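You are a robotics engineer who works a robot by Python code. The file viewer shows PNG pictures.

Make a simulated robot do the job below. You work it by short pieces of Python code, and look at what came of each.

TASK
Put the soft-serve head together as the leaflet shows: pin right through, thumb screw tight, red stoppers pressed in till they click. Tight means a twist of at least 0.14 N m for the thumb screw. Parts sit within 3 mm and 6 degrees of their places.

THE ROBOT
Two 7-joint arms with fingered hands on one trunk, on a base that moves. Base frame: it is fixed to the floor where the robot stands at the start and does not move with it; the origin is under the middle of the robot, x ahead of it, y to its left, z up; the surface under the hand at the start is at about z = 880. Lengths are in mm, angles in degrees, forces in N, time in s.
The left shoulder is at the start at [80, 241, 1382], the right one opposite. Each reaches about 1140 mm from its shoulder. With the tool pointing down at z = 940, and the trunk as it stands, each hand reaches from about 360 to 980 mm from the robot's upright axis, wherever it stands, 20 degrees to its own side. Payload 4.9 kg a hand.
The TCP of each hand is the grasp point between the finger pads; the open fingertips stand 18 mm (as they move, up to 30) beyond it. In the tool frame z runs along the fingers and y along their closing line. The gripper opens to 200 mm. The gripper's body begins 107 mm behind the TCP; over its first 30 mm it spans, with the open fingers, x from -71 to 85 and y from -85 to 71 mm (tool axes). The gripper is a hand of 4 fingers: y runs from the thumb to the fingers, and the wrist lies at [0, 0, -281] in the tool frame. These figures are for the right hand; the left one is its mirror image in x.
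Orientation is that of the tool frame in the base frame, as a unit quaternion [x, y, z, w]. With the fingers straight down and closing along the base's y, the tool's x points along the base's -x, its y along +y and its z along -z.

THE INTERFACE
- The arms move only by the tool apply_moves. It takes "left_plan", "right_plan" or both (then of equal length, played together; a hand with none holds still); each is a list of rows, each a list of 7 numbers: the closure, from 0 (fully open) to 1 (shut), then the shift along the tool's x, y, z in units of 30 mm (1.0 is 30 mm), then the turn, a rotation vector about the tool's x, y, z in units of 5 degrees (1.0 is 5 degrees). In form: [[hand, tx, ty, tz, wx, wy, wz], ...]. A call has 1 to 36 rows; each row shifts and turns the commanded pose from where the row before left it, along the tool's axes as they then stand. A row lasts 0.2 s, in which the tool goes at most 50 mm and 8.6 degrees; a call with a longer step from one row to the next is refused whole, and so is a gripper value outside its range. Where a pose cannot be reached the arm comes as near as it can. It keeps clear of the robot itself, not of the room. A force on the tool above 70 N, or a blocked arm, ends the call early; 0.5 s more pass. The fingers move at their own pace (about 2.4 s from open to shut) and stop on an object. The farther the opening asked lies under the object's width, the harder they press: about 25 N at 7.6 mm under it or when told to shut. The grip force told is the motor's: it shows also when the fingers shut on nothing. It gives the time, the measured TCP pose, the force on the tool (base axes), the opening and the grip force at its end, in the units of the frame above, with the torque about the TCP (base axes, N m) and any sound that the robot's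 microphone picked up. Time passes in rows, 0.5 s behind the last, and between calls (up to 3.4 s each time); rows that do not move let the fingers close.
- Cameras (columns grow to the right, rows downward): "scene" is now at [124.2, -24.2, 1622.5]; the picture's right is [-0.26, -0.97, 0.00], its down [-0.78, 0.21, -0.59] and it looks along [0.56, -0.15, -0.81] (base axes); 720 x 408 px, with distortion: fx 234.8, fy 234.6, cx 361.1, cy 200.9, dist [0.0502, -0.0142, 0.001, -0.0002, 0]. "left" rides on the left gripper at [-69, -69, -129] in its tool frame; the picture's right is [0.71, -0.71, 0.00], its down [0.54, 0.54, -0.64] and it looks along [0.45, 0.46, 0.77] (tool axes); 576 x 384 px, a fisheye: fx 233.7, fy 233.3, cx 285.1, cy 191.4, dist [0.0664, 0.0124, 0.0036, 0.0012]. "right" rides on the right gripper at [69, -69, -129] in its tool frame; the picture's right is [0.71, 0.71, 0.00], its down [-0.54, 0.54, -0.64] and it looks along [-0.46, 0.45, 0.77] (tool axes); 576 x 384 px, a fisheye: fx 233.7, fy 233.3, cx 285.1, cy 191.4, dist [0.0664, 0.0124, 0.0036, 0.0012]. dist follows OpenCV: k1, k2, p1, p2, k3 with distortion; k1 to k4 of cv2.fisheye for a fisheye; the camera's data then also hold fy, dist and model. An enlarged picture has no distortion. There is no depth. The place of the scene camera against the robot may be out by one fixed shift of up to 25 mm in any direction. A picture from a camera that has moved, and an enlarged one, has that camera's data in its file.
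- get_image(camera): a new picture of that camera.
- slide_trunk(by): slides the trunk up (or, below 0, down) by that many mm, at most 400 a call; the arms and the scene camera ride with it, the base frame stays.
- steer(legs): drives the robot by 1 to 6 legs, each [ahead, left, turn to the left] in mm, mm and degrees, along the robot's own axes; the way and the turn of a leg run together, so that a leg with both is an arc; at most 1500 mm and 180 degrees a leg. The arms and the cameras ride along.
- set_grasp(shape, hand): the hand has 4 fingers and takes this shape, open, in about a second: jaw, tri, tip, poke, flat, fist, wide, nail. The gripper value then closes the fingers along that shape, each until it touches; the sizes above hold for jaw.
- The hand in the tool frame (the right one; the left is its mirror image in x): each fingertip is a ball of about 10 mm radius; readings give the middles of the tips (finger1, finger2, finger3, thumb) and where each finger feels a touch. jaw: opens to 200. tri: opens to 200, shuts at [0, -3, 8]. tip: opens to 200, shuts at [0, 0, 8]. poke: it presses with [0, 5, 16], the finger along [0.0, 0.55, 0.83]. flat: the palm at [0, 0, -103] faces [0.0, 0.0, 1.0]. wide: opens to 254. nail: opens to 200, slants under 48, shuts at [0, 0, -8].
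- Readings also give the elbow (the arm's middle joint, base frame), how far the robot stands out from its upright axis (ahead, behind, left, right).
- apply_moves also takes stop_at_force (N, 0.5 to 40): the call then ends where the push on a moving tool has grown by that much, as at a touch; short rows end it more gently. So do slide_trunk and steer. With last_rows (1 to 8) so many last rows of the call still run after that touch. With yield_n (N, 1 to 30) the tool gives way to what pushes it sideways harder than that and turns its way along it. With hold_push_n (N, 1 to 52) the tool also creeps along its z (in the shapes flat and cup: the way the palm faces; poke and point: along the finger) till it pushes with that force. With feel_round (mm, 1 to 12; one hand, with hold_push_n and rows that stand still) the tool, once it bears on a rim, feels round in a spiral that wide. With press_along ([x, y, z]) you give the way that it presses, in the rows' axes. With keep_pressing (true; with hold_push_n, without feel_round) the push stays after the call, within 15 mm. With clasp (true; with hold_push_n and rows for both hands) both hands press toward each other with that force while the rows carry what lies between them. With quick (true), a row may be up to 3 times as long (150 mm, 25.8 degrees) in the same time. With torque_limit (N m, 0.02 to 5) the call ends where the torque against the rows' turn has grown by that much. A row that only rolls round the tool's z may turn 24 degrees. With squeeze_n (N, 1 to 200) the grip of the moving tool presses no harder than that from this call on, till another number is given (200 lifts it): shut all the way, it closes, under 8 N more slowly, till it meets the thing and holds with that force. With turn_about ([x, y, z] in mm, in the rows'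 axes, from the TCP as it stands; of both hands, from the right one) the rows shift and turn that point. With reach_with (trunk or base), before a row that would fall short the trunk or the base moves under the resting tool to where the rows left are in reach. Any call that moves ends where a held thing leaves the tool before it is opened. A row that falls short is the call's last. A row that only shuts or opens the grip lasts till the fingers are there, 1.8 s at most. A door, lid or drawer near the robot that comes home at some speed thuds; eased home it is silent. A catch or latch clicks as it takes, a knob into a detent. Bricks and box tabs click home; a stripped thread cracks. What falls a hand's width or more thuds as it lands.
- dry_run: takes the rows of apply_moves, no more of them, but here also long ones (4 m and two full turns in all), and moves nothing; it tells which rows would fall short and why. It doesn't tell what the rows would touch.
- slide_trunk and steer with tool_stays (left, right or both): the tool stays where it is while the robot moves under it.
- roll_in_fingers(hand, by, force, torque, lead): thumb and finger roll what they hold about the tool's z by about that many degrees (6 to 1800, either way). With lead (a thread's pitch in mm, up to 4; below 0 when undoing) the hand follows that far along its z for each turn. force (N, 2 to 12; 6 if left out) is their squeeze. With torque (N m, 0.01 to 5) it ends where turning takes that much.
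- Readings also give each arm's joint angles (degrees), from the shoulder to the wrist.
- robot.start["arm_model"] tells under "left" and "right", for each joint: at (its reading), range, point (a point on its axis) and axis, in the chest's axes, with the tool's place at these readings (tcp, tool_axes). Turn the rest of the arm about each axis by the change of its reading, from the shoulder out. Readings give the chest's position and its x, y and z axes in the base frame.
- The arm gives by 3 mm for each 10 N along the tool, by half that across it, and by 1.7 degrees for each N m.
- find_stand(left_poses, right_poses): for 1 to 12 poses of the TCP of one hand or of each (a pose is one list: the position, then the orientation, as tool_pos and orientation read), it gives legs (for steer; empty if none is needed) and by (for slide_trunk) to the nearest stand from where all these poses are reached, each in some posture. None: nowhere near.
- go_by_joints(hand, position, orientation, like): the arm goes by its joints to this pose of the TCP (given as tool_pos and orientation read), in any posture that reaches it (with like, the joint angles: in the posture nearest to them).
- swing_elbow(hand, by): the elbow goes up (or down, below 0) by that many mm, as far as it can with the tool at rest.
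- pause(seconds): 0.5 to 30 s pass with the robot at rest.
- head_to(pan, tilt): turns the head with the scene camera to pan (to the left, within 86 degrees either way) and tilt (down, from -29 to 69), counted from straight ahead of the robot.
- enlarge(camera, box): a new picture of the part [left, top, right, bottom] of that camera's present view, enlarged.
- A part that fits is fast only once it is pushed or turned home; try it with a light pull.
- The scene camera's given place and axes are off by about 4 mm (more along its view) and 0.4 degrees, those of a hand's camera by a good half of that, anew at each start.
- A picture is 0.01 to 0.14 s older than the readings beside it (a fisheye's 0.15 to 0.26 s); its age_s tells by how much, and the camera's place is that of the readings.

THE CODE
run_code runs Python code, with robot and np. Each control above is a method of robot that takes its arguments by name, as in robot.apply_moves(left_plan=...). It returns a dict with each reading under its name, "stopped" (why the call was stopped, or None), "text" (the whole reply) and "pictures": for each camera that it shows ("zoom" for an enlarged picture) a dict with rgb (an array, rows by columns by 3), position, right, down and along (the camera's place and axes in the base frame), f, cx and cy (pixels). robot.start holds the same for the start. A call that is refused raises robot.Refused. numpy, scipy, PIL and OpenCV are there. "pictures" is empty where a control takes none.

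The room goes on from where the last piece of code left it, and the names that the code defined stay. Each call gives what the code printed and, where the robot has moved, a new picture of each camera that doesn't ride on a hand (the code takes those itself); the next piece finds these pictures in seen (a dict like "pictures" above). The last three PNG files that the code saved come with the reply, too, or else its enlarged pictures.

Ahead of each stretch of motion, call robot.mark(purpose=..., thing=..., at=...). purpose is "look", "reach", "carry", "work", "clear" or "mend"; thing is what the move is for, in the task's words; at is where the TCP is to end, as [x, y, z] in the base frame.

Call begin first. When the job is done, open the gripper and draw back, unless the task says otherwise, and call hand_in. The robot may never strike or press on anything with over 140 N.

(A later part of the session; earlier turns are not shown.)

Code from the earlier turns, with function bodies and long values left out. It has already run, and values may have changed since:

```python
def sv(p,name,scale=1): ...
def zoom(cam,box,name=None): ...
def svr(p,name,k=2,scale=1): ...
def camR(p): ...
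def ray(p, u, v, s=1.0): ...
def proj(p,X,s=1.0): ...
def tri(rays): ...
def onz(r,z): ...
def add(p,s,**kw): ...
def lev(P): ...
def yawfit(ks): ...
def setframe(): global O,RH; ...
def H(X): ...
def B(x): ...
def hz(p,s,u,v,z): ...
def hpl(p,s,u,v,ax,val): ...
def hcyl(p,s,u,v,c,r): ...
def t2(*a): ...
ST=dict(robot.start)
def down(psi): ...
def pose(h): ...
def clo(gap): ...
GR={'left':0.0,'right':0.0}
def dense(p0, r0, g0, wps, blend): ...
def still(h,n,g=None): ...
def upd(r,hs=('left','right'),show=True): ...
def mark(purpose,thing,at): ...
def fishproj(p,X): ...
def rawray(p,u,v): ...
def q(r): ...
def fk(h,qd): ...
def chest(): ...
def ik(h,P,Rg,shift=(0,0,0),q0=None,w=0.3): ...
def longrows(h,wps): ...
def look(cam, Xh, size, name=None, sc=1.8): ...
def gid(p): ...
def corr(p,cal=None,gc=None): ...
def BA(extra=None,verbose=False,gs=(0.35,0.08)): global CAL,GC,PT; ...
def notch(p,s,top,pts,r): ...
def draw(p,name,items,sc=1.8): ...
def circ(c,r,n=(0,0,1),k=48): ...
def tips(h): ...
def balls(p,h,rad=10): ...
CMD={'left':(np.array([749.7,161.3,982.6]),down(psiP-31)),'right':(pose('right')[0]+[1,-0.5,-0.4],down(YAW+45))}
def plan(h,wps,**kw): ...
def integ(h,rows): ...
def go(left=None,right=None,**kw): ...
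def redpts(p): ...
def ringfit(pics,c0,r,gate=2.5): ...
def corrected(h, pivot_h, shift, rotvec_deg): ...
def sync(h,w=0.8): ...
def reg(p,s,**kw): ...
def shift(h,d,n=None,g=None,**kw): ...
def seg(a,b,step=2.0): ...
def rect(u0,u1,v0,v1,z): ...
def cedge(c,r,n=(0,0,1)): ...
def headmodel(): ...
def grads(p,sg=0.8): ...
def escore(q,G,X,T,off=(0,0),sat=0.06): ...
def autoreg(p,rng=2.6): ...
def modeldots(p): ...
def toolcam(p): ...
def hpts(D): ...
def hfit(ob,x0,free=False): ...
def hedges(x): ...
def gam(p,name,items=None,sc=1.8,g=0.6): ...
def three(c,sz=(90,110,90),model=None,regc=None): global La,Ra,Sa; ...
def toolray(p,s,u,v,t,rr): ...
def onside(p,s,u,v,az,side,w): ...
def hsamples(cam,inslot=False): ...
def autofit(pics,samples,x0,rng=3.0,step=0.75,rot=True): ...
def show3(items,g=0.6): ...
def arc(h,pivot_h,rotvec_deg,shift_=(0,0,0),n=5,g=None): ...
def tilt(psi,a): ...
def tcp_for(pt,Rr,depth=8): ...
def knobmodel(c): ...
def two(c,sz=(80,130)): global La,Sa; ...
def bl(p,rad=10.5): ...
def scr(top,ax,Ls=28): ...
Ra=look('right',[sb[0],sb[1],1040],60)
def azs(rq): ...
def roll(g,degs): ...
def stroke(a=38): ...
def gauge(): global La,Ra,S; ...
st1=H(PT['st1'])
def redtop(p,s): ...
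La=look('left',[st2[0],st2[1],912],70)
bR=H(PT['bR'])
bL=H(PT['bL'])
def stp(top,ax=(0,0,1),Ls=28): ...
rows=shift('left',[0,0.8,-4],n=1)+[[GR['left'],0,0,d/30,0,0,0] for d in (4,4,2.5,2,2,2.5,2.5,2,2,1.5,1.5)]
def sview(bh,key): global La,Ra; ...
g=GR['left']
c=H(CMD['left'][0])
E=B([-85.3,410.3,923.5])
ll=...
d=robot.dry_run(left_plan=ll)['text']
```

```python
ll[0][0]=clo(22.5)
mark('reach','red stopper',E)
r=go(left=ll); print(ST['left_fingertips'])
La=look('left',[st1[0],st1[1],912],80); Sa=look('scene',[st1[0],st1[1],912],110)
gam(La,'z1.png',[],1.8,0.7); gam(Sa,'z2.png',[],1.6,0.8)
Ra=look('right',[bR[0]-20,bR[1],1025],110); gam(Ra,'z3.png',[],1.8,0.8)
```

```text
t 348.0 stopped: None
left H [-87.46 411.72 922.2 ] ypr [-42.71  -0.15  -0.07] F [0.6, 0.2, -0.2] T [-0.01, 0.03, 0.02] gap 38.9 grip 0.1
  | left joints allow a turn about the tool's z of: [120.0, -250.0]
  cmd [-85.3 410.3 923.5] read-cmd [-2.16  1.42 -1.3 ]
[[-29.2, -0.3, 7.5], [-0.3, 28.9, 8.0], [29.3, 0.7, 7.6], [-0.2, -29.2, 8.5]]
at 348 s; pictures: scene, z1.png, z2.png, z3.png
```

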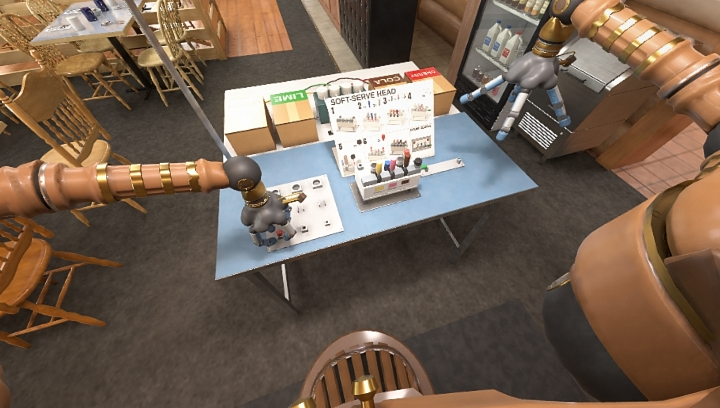

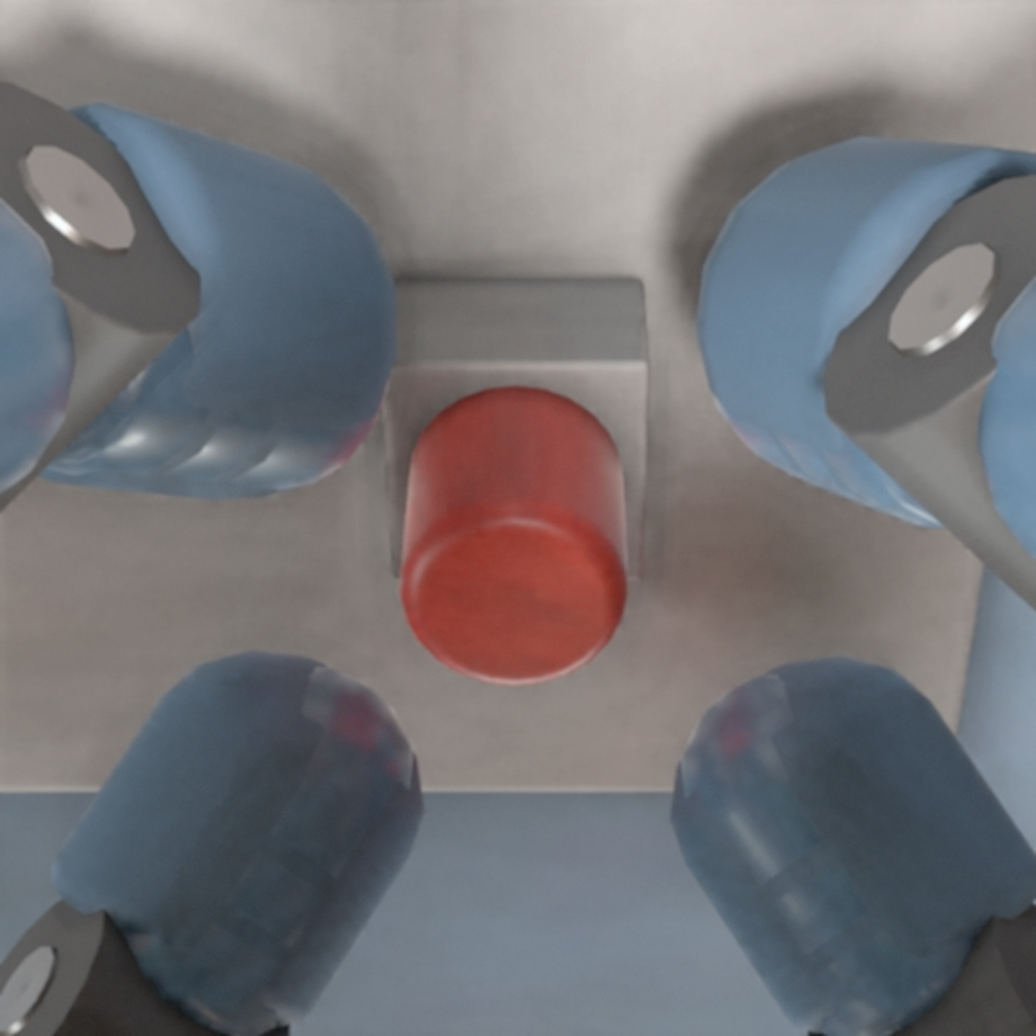

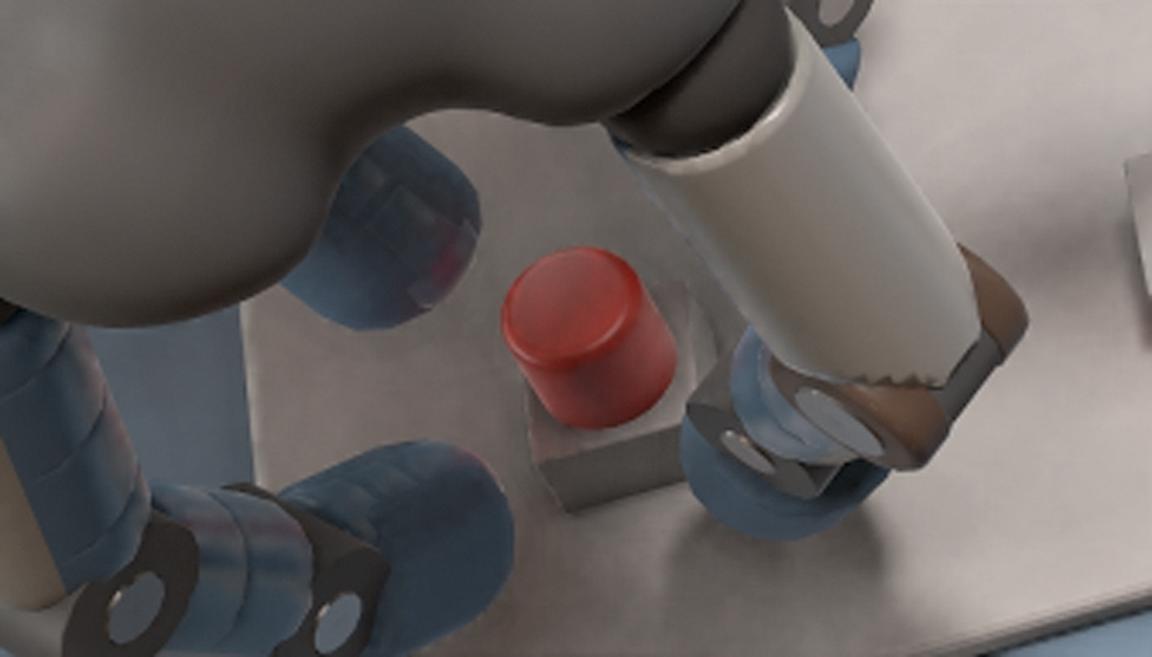

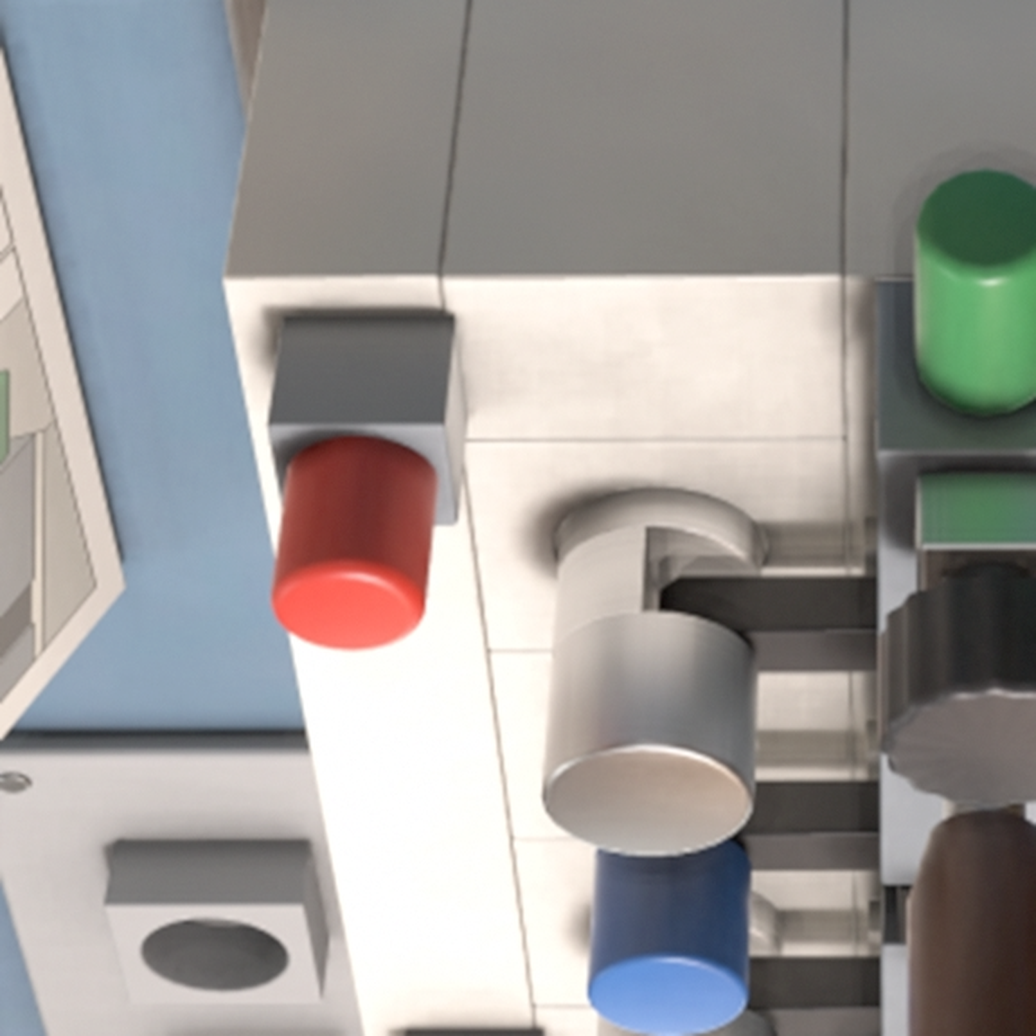

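```python
tp2,e=t2((La,1.8,514,599),(Sa,1.6,571,304)); print(tp2,e,tp2-H(pose('left')[0]))
d=np.array([2.6,-0.3,-0.8])
mark('reach','red stopper',pose('left')[0]+RH@d)
rows=shift('left',d,n=2,g=clo(30))+[[clo(g),0,0,0,0,0,0] for g in (22,14,6,6)]
r=go(left=rows); print(ST['left_fingertips'])
La=look('left',[st1[0],st1[1],912],70); gam(La,'z1.png',[],1.8,0.7)
```

```text
[-84.93 410.31 919.73] [1.23, 1.23] [ 2.53 -1.4  -2.47]
t 350.8 stopped: None
left H [-84.04 412.08 922.4 ] ypr [-42.71  -0.3   -0.13] F [0.5, -0.6, -0.4] T [0.0, 0.03, 0.02] gap 26.3 grip 24.9
  | left_mean force: [0.2, 0.02, 0.11]
  | left_touch: [[-8.1, -0.7, 4.0], [-0.4, 7.5, 4.4], [9.5, -0.7, 4.1], [0.2, -8.6, 4.9]]
  | right_mean force: [-0.26, -0.01, 0.09]
  | left joints allow a turn about the tool's z of: [120.0, -250.0]
  cmd [-82.7 410.  922.7] read-cmd [-1.34  2.08 -0.3 ]
[[-14.8, -0.2, 4.3], [-0.1, 14.3, 2.8], [14.7, -0.4, 4.1], [0.2, -16.5, 4.8]]
at 351 s; pictures: scene, z1.png
```

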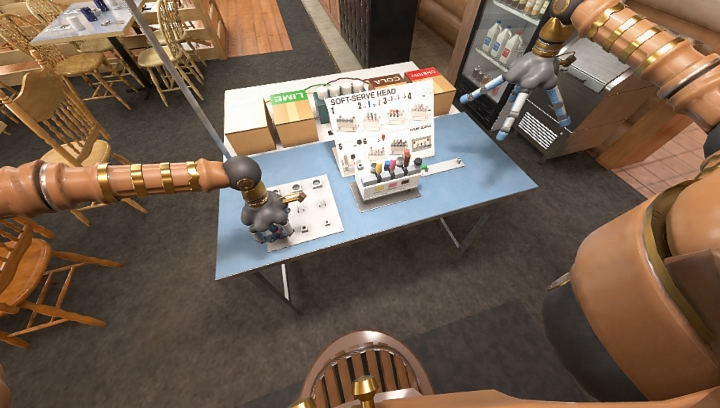

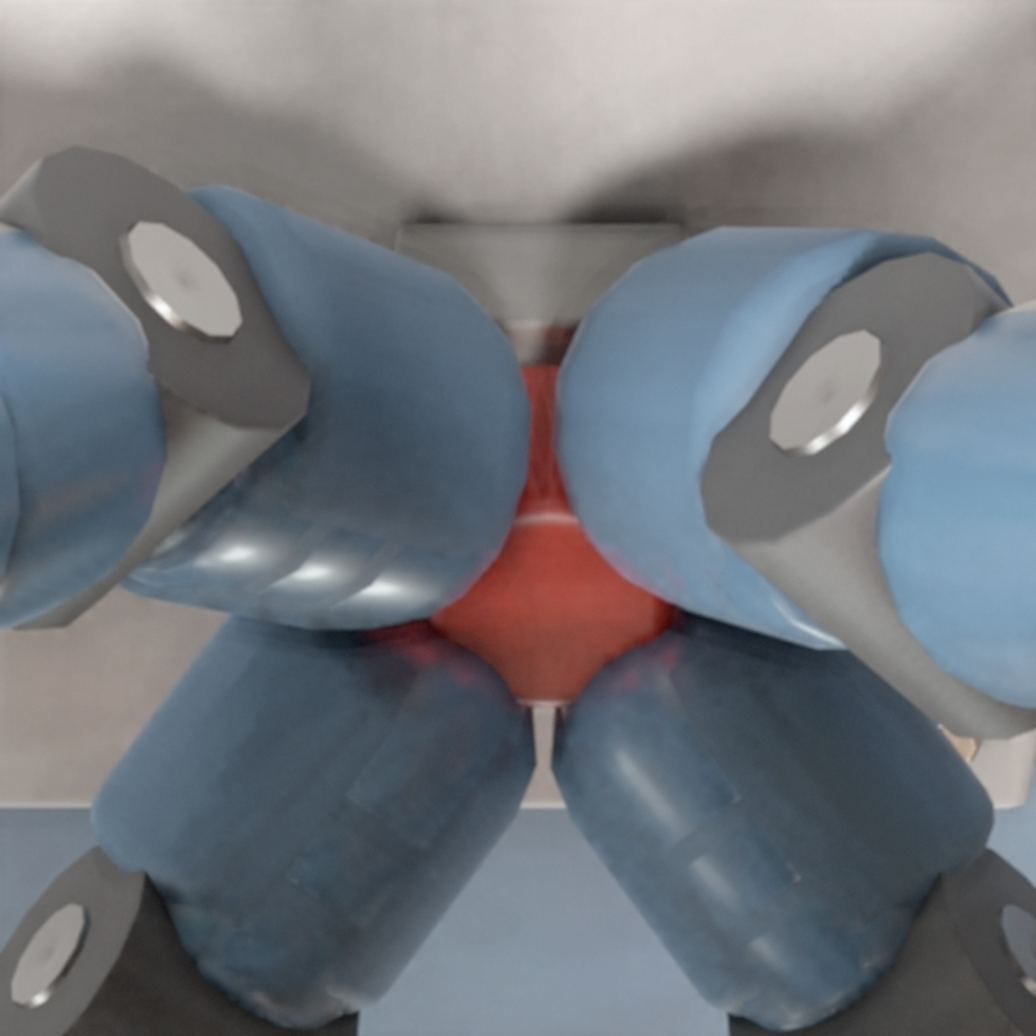

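```python
c=H(CMD['left'][0]); E=B([bL[0],bL[1],1063])
ll=plan('left',[(B(c+[0,0,58]),None,None),(B([bL[0]-8,bL[1]+32,1090]),None,None),(E,None,None)],blend=40)
d=robot.dry_run(left_plan=ll)['text']; print(len(ll),d[:60]); assert d.startswith('every row')
print([np.round(H(integ('left',ll[:i])[0])) for i in range(1,len(ll)+1)])
mark('carry','red stopper',E)
r=go(left=ll); print(ST['left_fingertips'])
three([bL[0],bL[1],1034],(90,130,100),regc=[10,70,1015])
```

```text
13 every row is in reach
left fingertips at the last pose, as n
[array([-83., 410., 931.]), array([-82., 409., 951.]), array([-78., 398., 979.]), array([-66., 365., 998.]), array([ -52.,  327., 1012.]), array([ -38.,  289., 1026.]), array([ -24.,  252., 1040.]), array([ -10.,  214., 1054.]), array([   4.,  177., 1069.]), array([  17.,  140., 1081.]), array([  27.,  111., 1077.]), array([  31.,   95., 1068.]), array([  33.,   88., 1063.])]
t 353.7 stopped: None
left H [  33.48   91.82 1062.5 ] ypr [-42.82  -0.04  -0.11] F [0.4, 0.3, -0.2] T [0.02, -0.03, -0.03] gap 26.3 grip 25.1
  | left_touch: [[-8.1, -0.1, 4.3], [-0.2, 8.4, 4.1], [8.8, -0.3, 4.6], [-0.3, -9.7, 4.0]]
  | left joints allow a turn about the tool's z of: [110.0, -230.0]
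  cmd [  32.95   88.27 1063.  ] read-cmd [ 0.52  3.55 -0.5 ]
[[-14.8, -0.2, 4.3], [-0.1, 14.3, 2.8], [14.7, -0.4, 4.1], [0.2, -16.5, 4.8]]
[array([-0.2, -1.3]), array([0.05, 0.15]), array([-1.35,  0.65])] [True, True, True]
at 354 s; pictures: scene, z1.png, z2.png, z3.png
```

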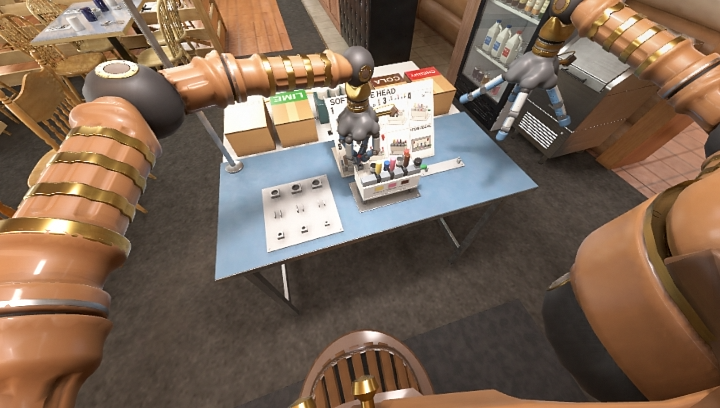

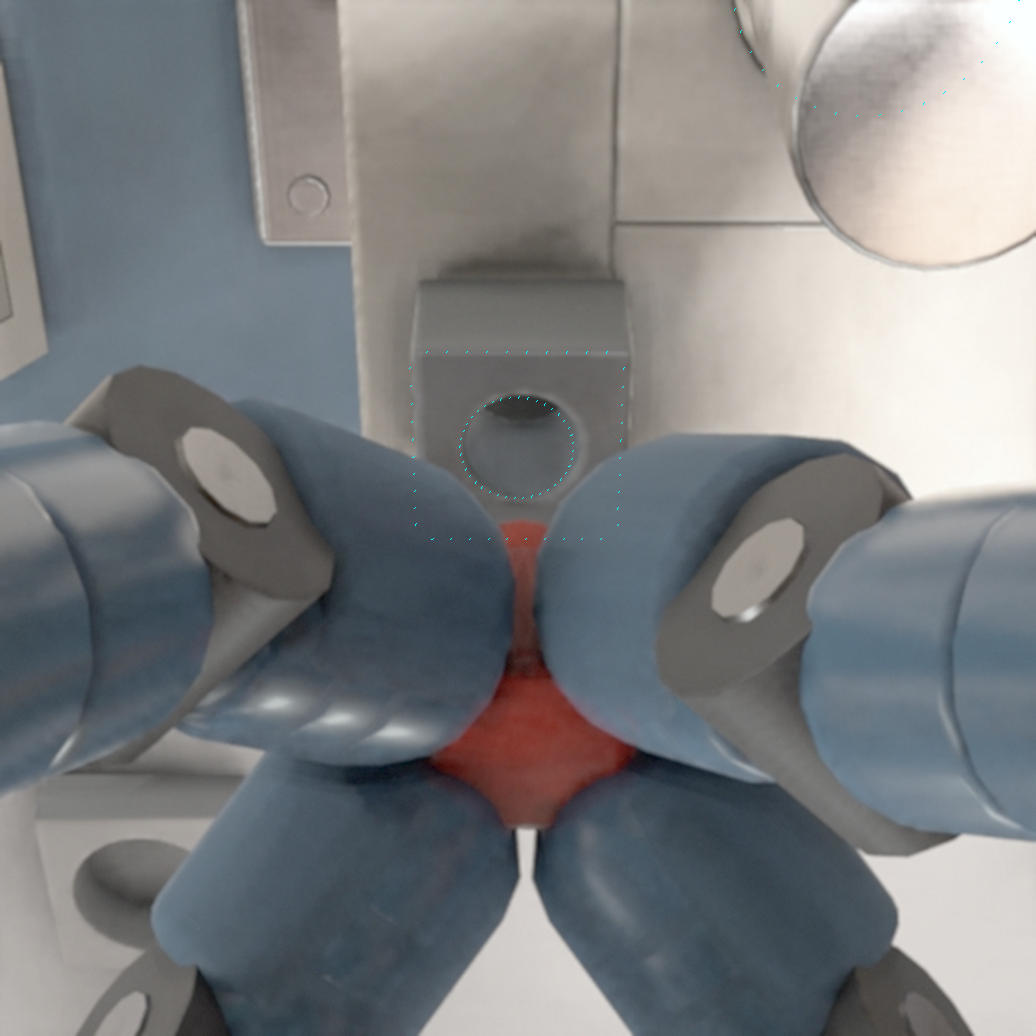

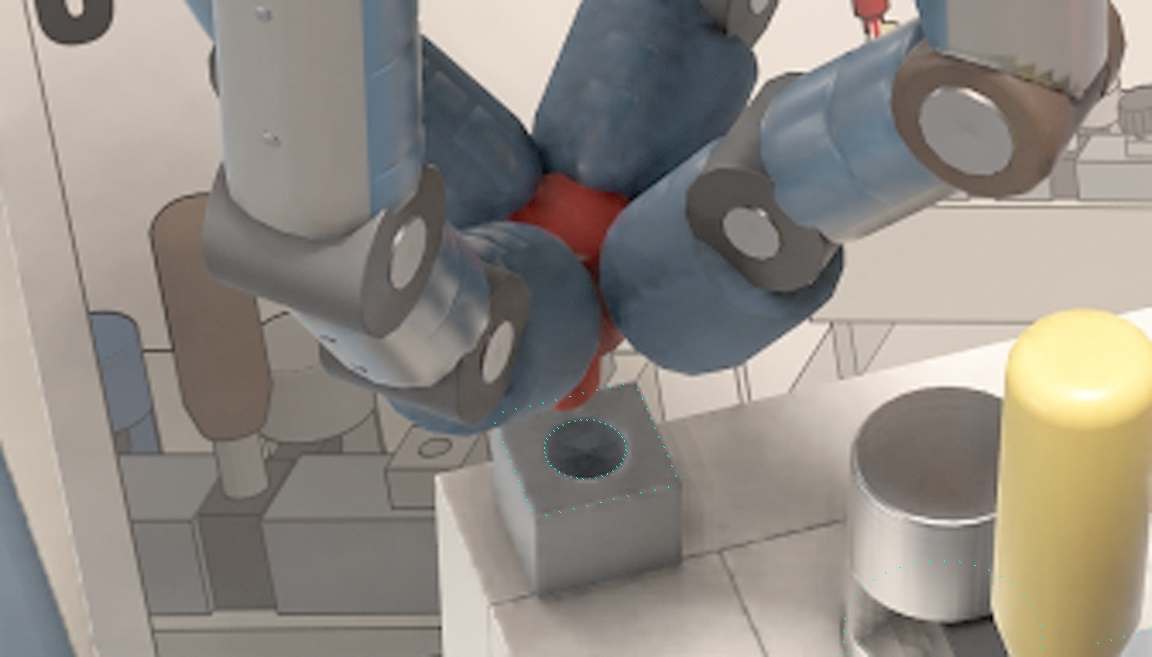

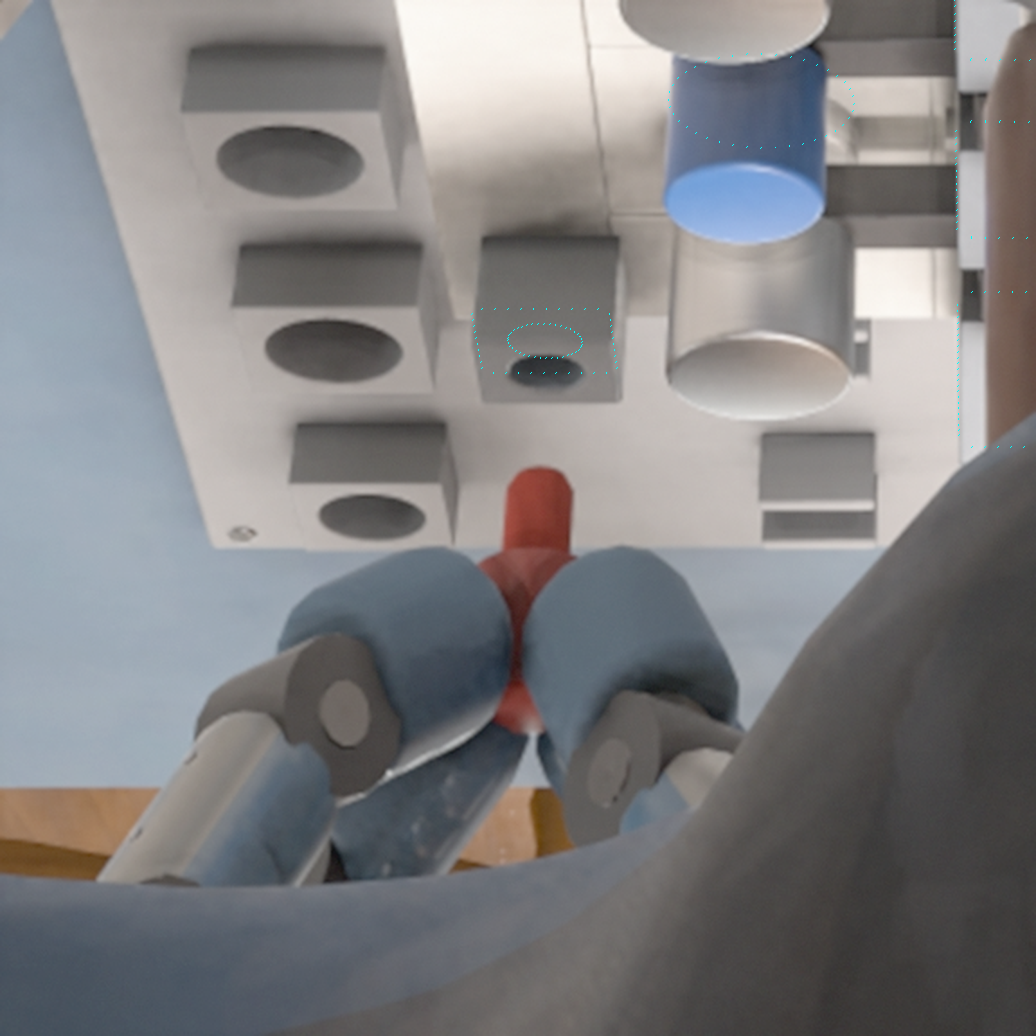

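```python
reg(Ra,1.8,bL=(546,371)); reg(La,1.8,bL=(521,446)); reg(Sa,1.6,bL=(586,449))
far,e=t2((La,1.8,527,828),(Ra,1.8,523,733)); print('far rim',far,e)
print('tip',t2((Sa,1.6,565,388),(Ra,1.8,540,482)))
print('stem edge scene',hpl(Sa,1.6,600,370,0,32.8))
top=far-[0,8.8,0]
m=stp(top,Ls=29)
gam(La,'z1.png',m+modeldots(La),1.8,0.7); gam(Sa,'z2.png',m,1.6,0.7); gam(Ra,'z3.png',m+modeldots(Ra),1.8,0.7)
```

```text
reg right [ 0.36 -0.81  0.35 -0.34 -0.06  0.01] [0.2]
reg left [-0.12  1.3   0.16  0.04  0.01  0.  ] [0.2]
reg scene [-0.02 -0.02 -0.   -0.    0.    0.  ] [0.]
far rim [  32.68   98.27 1062.97] [0.28, 0.28]
tip (array([  32.3 ,   91.53, 1031.04]), [0.73, 0.73])
stem edge scene [  32.8    86.17 1031.32]
at 354 s; pictures: z1.png, z2.png, z3.png
```

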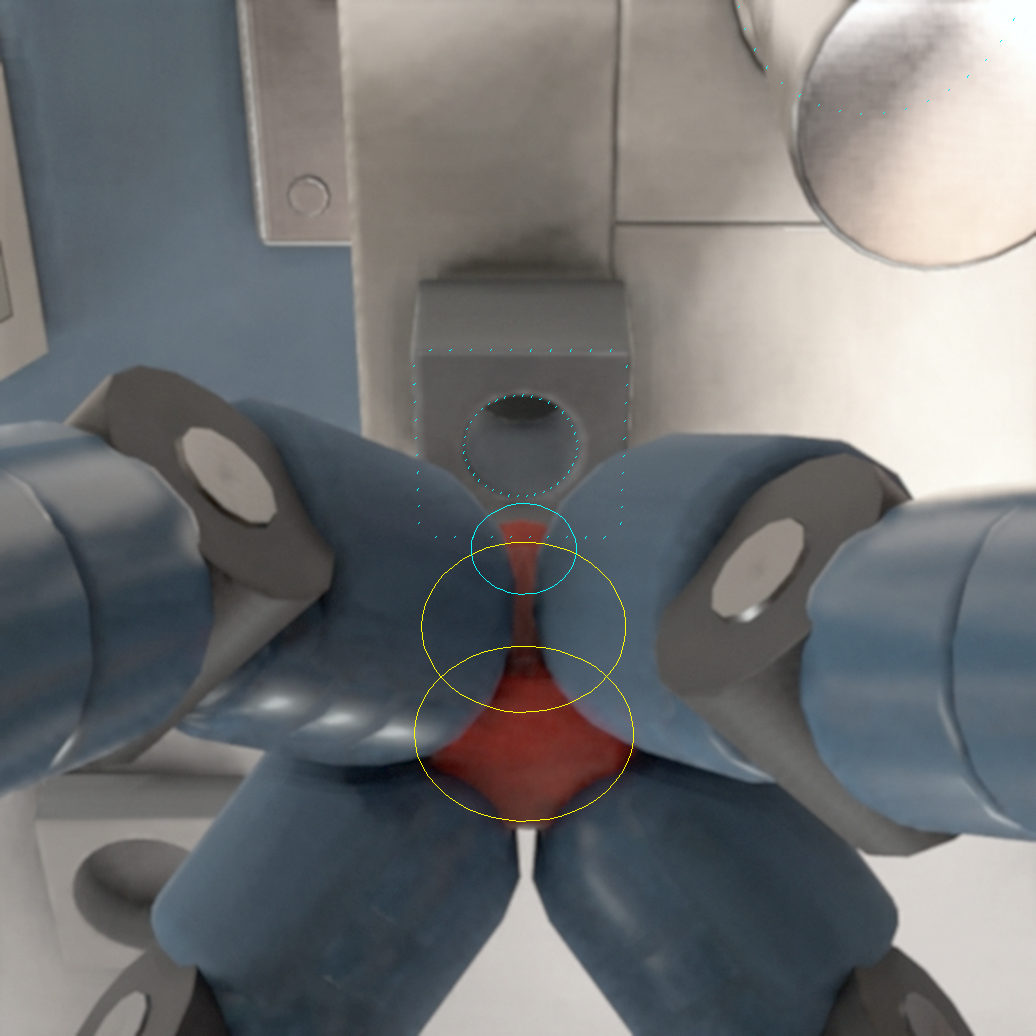

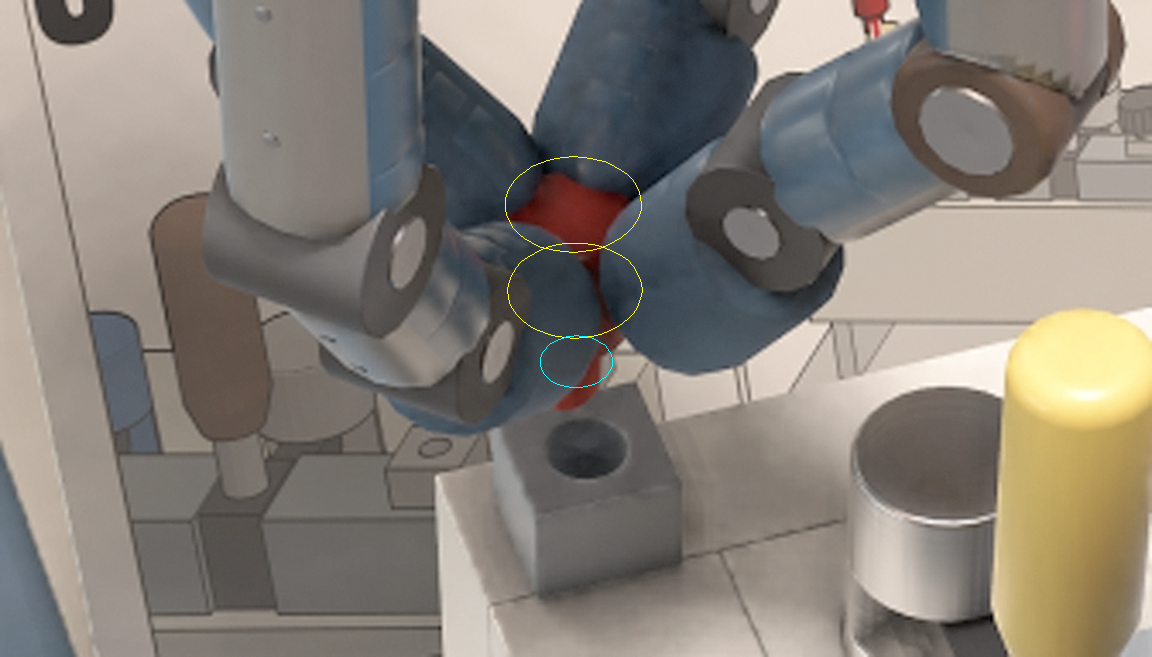

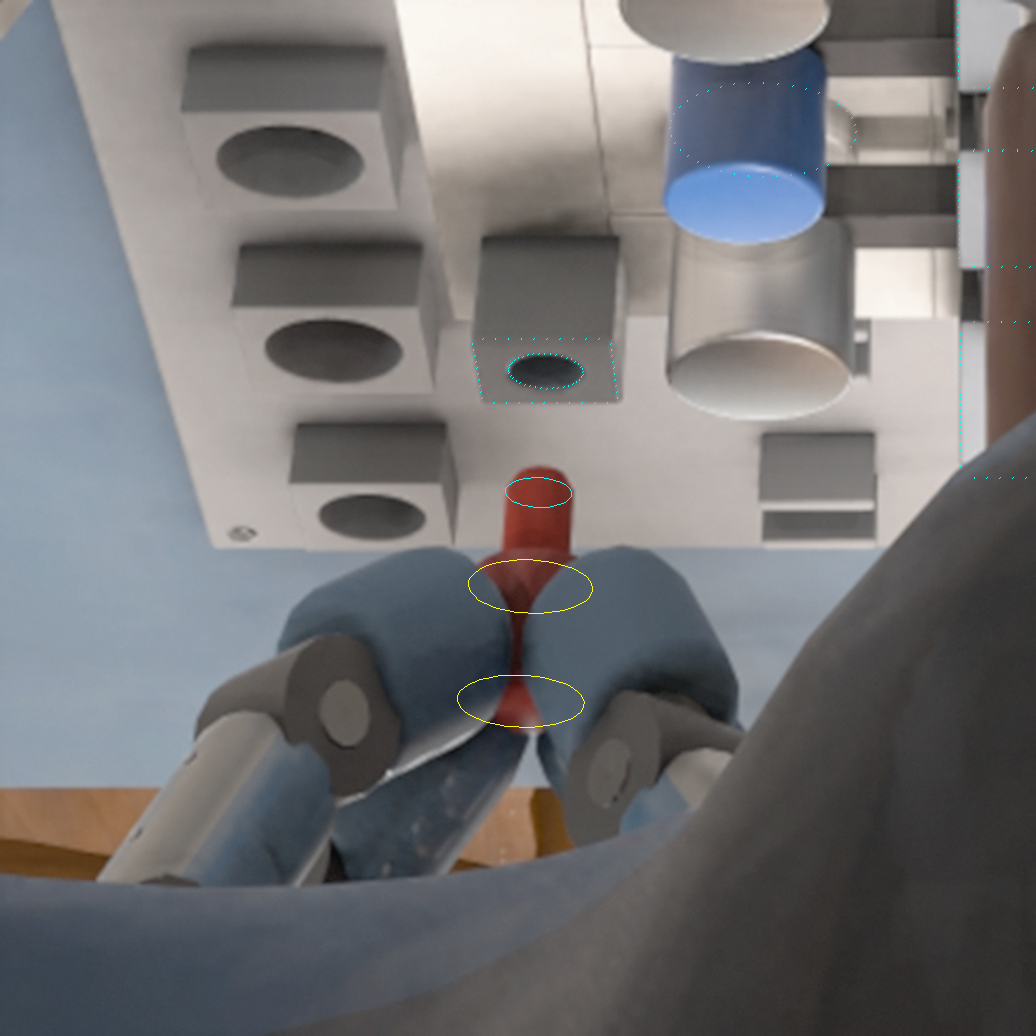

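```python
rows=shift('left',[0.3,-2.9,-7],n=2)+[[GR['left'],0,0,d/30,0,0,0] for d in (3.5,2,2,2,2.5,2.5,2,2,1.5,1.5,1.2,1.2)]
mark('carry','red stopper',pose('left')[0]+RH@np.array([0.3,-2.9,-28]))
r=go(left=rows,stop_at_force=6); print(ST['left_fingertips'])
sview(bL,'bL'); Sa=look('scene',[bL[0],bL[1],1022],110); gam(Sa,'z3.png',[],1.6,0.7)
```

```text
t 356.9 stopped: stopped in row 14 (left hand): the force on the tool changed by as much as was asked; the commanded pose now lies on the row's line, as far along as the tool got
left H [  33.73   88.21 1036.6 ] ypr [-42.56  -0.15  -0.07] F [-1.9, 5.1, -0.2] T [-0.01, 0.06, 0.03] gap 26.1 grip 24.9
  | left_touch: [[-7.7, -0.3, 4.2], [-0.4, 7.0, 3.9], [9.8, 0.2, 3.8], [-0.5, -9.1, 3.5]]
  | left joints allow a turn about the tool's z of: [110.0, -230.0]
  | heard: snap
  | stopped in row 14 (left hand): the force on the tool changed by as much as was asked; the commanded pose now lies on the row's line, as far along as the tool got
  resync; planned end [  33.25   85.37 1032.1 ]
  cmd [  33.73   88.21 1036.6 ] read-cmd [0. 0. 0.]
[[-14.8, -0.2, 4.3], [-0.1, 14.8, 4.3], [16.3, -0.1, 4.3], [-0.2, -15.6, 5.1]]
at 357 s; pictures: scene, z1.png, z2.png, z3.png
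```

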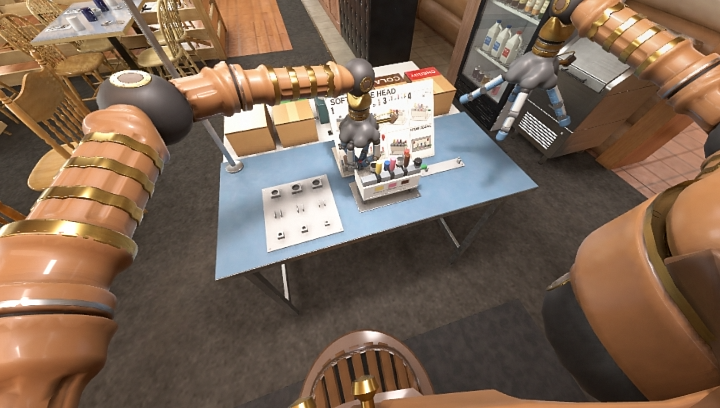

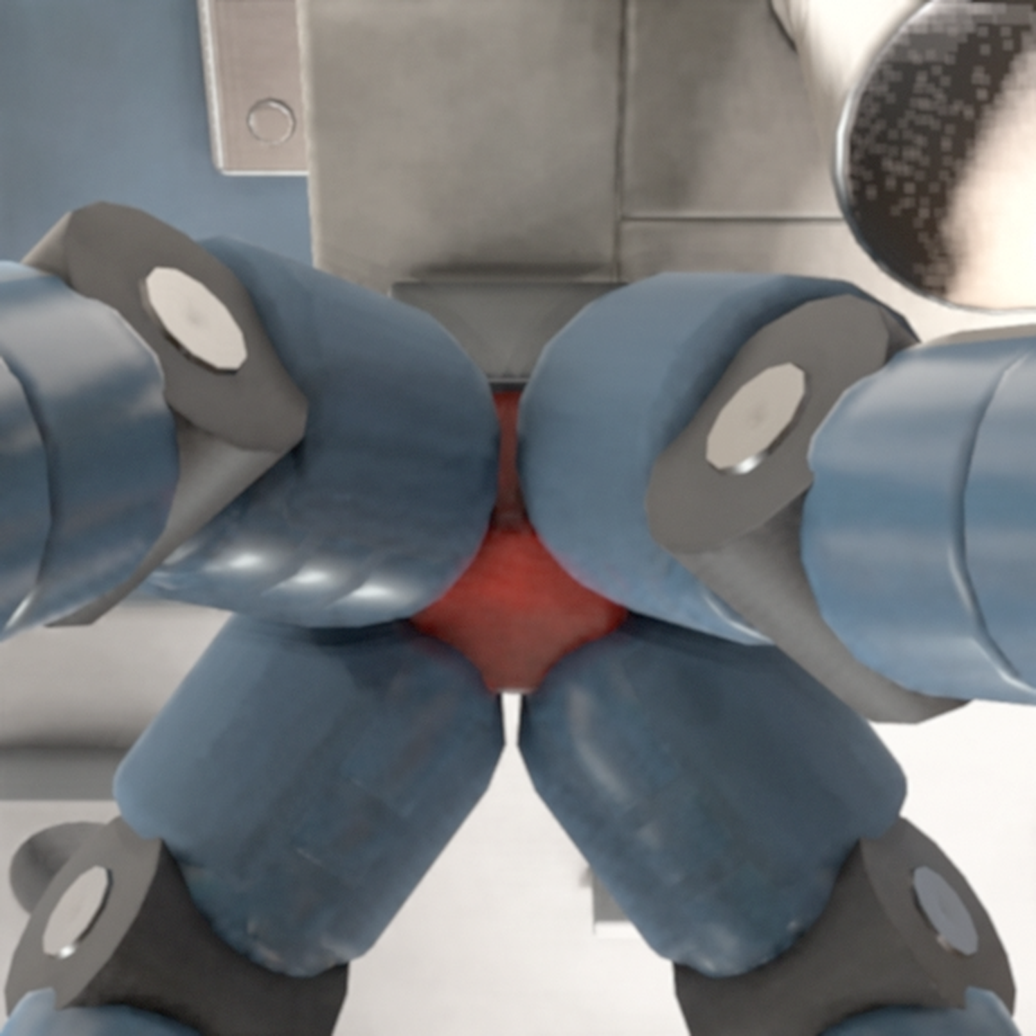

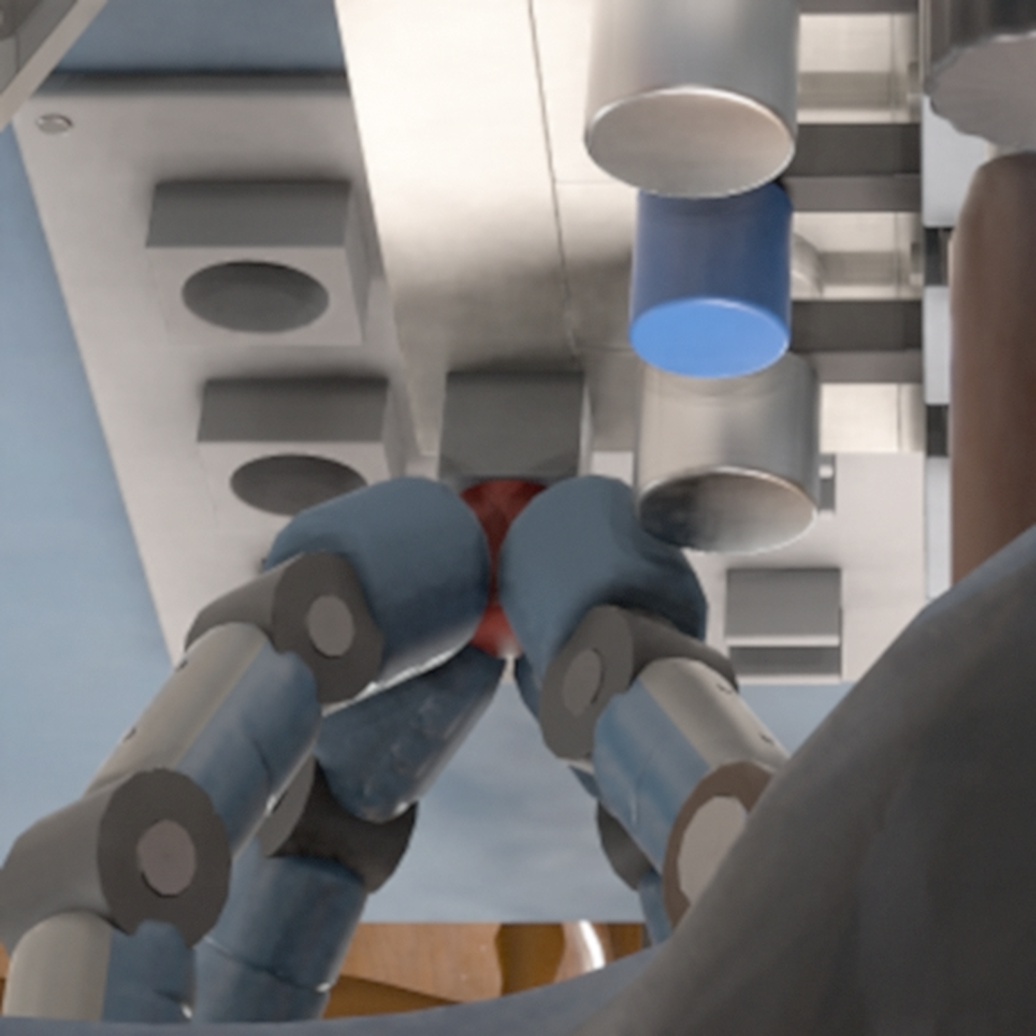

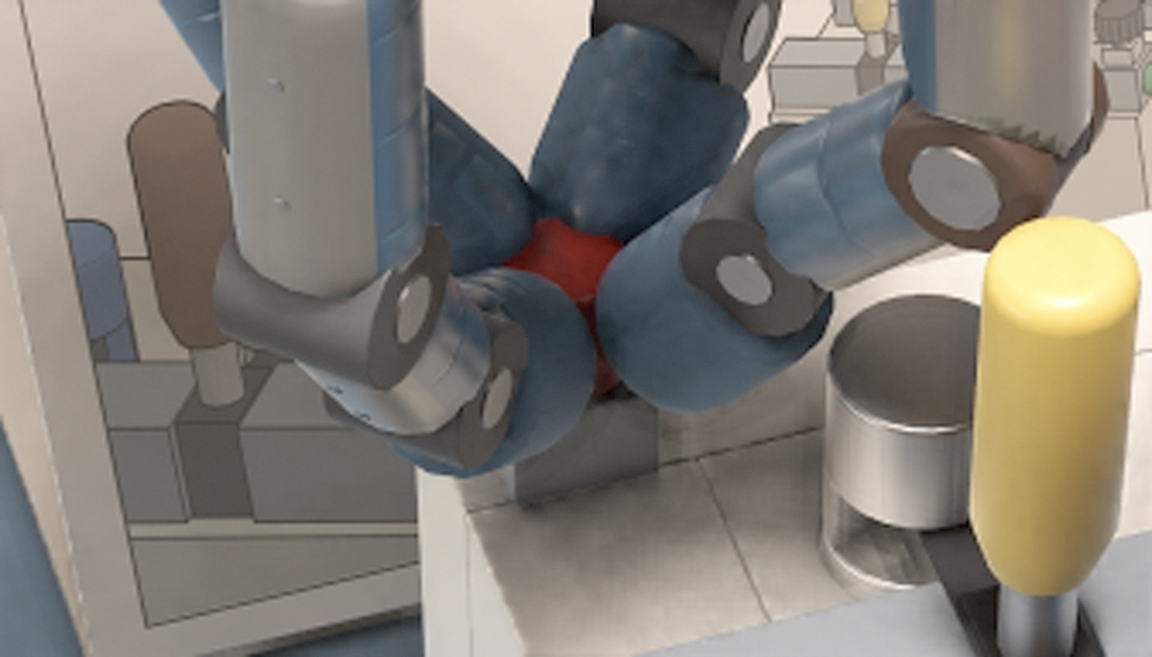

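```python
mark('work','red stopper',pose('left')[0])
r=go(left=shift('left',[-0.3,0.9,-2.8],n=2)+still('left',2))
r=go(left=shift('left',[0,0,3.8],n=2)+still('left',2))
```

```text
t 357.7 stopped: None
left H [  33.54   88.32 1036.4 ] ypr [-42.56  -0.3   -0.13] F [0.5, 2.6, 4.6] T [-0.04, 0.05, 0.03] gap 26.1 grip 25.3
  | left_mean force: [0.18, 2.31, 4.47]
  | left_touch: [[-8.7, -0.1, 4.2], [0.4, 7.2, 3.0], [9.0, -0.5, 3.9], [-0.8, -8.4, 2.8]]
  | right_mean force: [0.27, -0.15, -0.17]
  | left joints allow a turn about the tool's z of: [110.0, -230.0]
  cmd [  33.43   89.11 1033.8 ] read-cmd [ 0.1  -0.79  2.6 ]
t 358.8 stopped: None
left H [  33.64   88.41 1036.9 ] ypr [-42.56  -0.15  -0.07] F [-0.7, 2.1, -4.8] T [0.01, 0.03, 0.04] gap 25.9 grip 25.2
  | left_mean force: [-0.71, 2.64, -4.52]
  | left_touch: [[-8.2, -0.3, 4.2], [-0.6, 7.5, 4.0], [9.2, -0.3, 4.4], [0.2, -8.6, 4.5]]
  | right_mean force: [-0.17, 0.32, 0.08]
  | left joints allow a turn about the tool's z of: [110.0, -230.0]
  cmd [  33.43   89.11 1037.6 ] read-cmd [ 0.21 -0.7  -0.7 ]
at 359 s; pictures: scene
```

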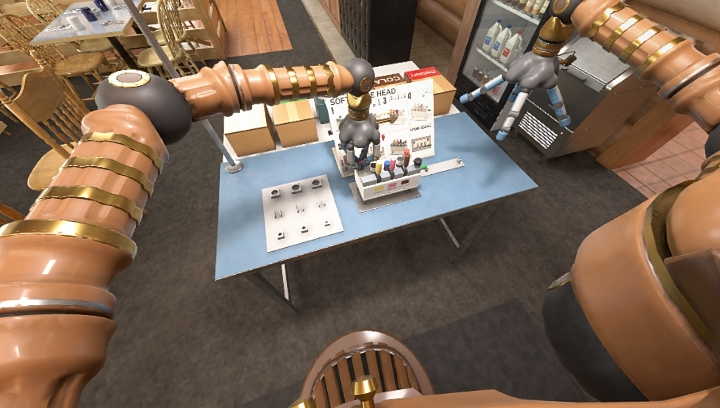

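```python
E=B([-30,260,1160])
mark('clear','red stopper',E)
r=go(left=still('left',1,clo(21)))
c=H(CMD['left'][0])
ll=plan('left',[(B(c+[0,0,24]),None,clo(22)),(B([c[0],c[1]+12,1115]),None,clo(45)),(E,None,0.0)],blend=30)
ll[0][0]=clo(22.5); ll[1][0]=clo(26)
d=robot.dry_run(left_plan=ll)['text']; print(len(ll),d[:60]); assert d.startswith('every row')
print([(*np.round(H(integ('left',ll[:i])[0])).astype(int).tolist(),round(200*(1-ll[i-1][0]))) for i in range(1,len(ll)+1)])
r=go(left=ll)
S=look('scene',[-15,-10,1040],280); print(autoreg(S,3)); gam(S,'z1.png',[],1.6,0.9)
R=look('right',[-10,-40,1035],170); gam(R,'z2.png',[],1.8,0.9)
Lf=look('scene',[200,-70,1030],480); gam(Lf,'z3.png',[],1.6,1.0)
```

```text
t 360.4 stopped: None
left H [  33.45   88.62 1037.  ] ypr [-42.56  -0.3   -0.13] F [2.2, -0.3, -1.8] T [-0.06, -0.02, 0.06] gap 25.2 grip 16.5
  | left_mean force: [1.28, 0.51, -0.62]
  | left_touch: [[-8.3, -0.3, 4.8], [-1.4, 8.2, 4.8], [9.0, 0.1, 4.7], [0.9, -8.9, 4.5]]
  | right_mean force: [0.32, -0.1, 0.18]
  | left joints allow a turn about the tool's z of: [110.0, -230.0]
  cmd [  33.43   89.11 1037.6 ] read-cmd [ 0.02 -0.49 -0.6 ]
9 every row is in reach
left fingertips at the last pose, as n
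[(33, 89, 1046, 23), (33, 91, 1067, 26), (33, 98, 1098, 45), (23, 128, 1123, 200), (7, 167, 1134, 200), (-8, 205, 1144, 200), (-20, 234, 1153, 200), (-27, 252, 1158, 200), (-30, 260, 1160, 200)]
t 362.6 stopped: None
left H [ -31.62  261.21 1156.9 ] ypr [-42.67  -0.36   0.02] F [-0.6, 0.1, -0.1] T [0.02, -0.02, 0.01] gap 157.1 grip 0.1
  | left joints allow a turn about the tool's z of: [110.0, -230.0]
  | heard: pop
  cmd [ -30.  260. 1160.] read-cmd [-1.62  1.21 -3.1 ]
[0. 0.]
at 363 s; pictures: scene, z1.png, z2.png, z3.png
```

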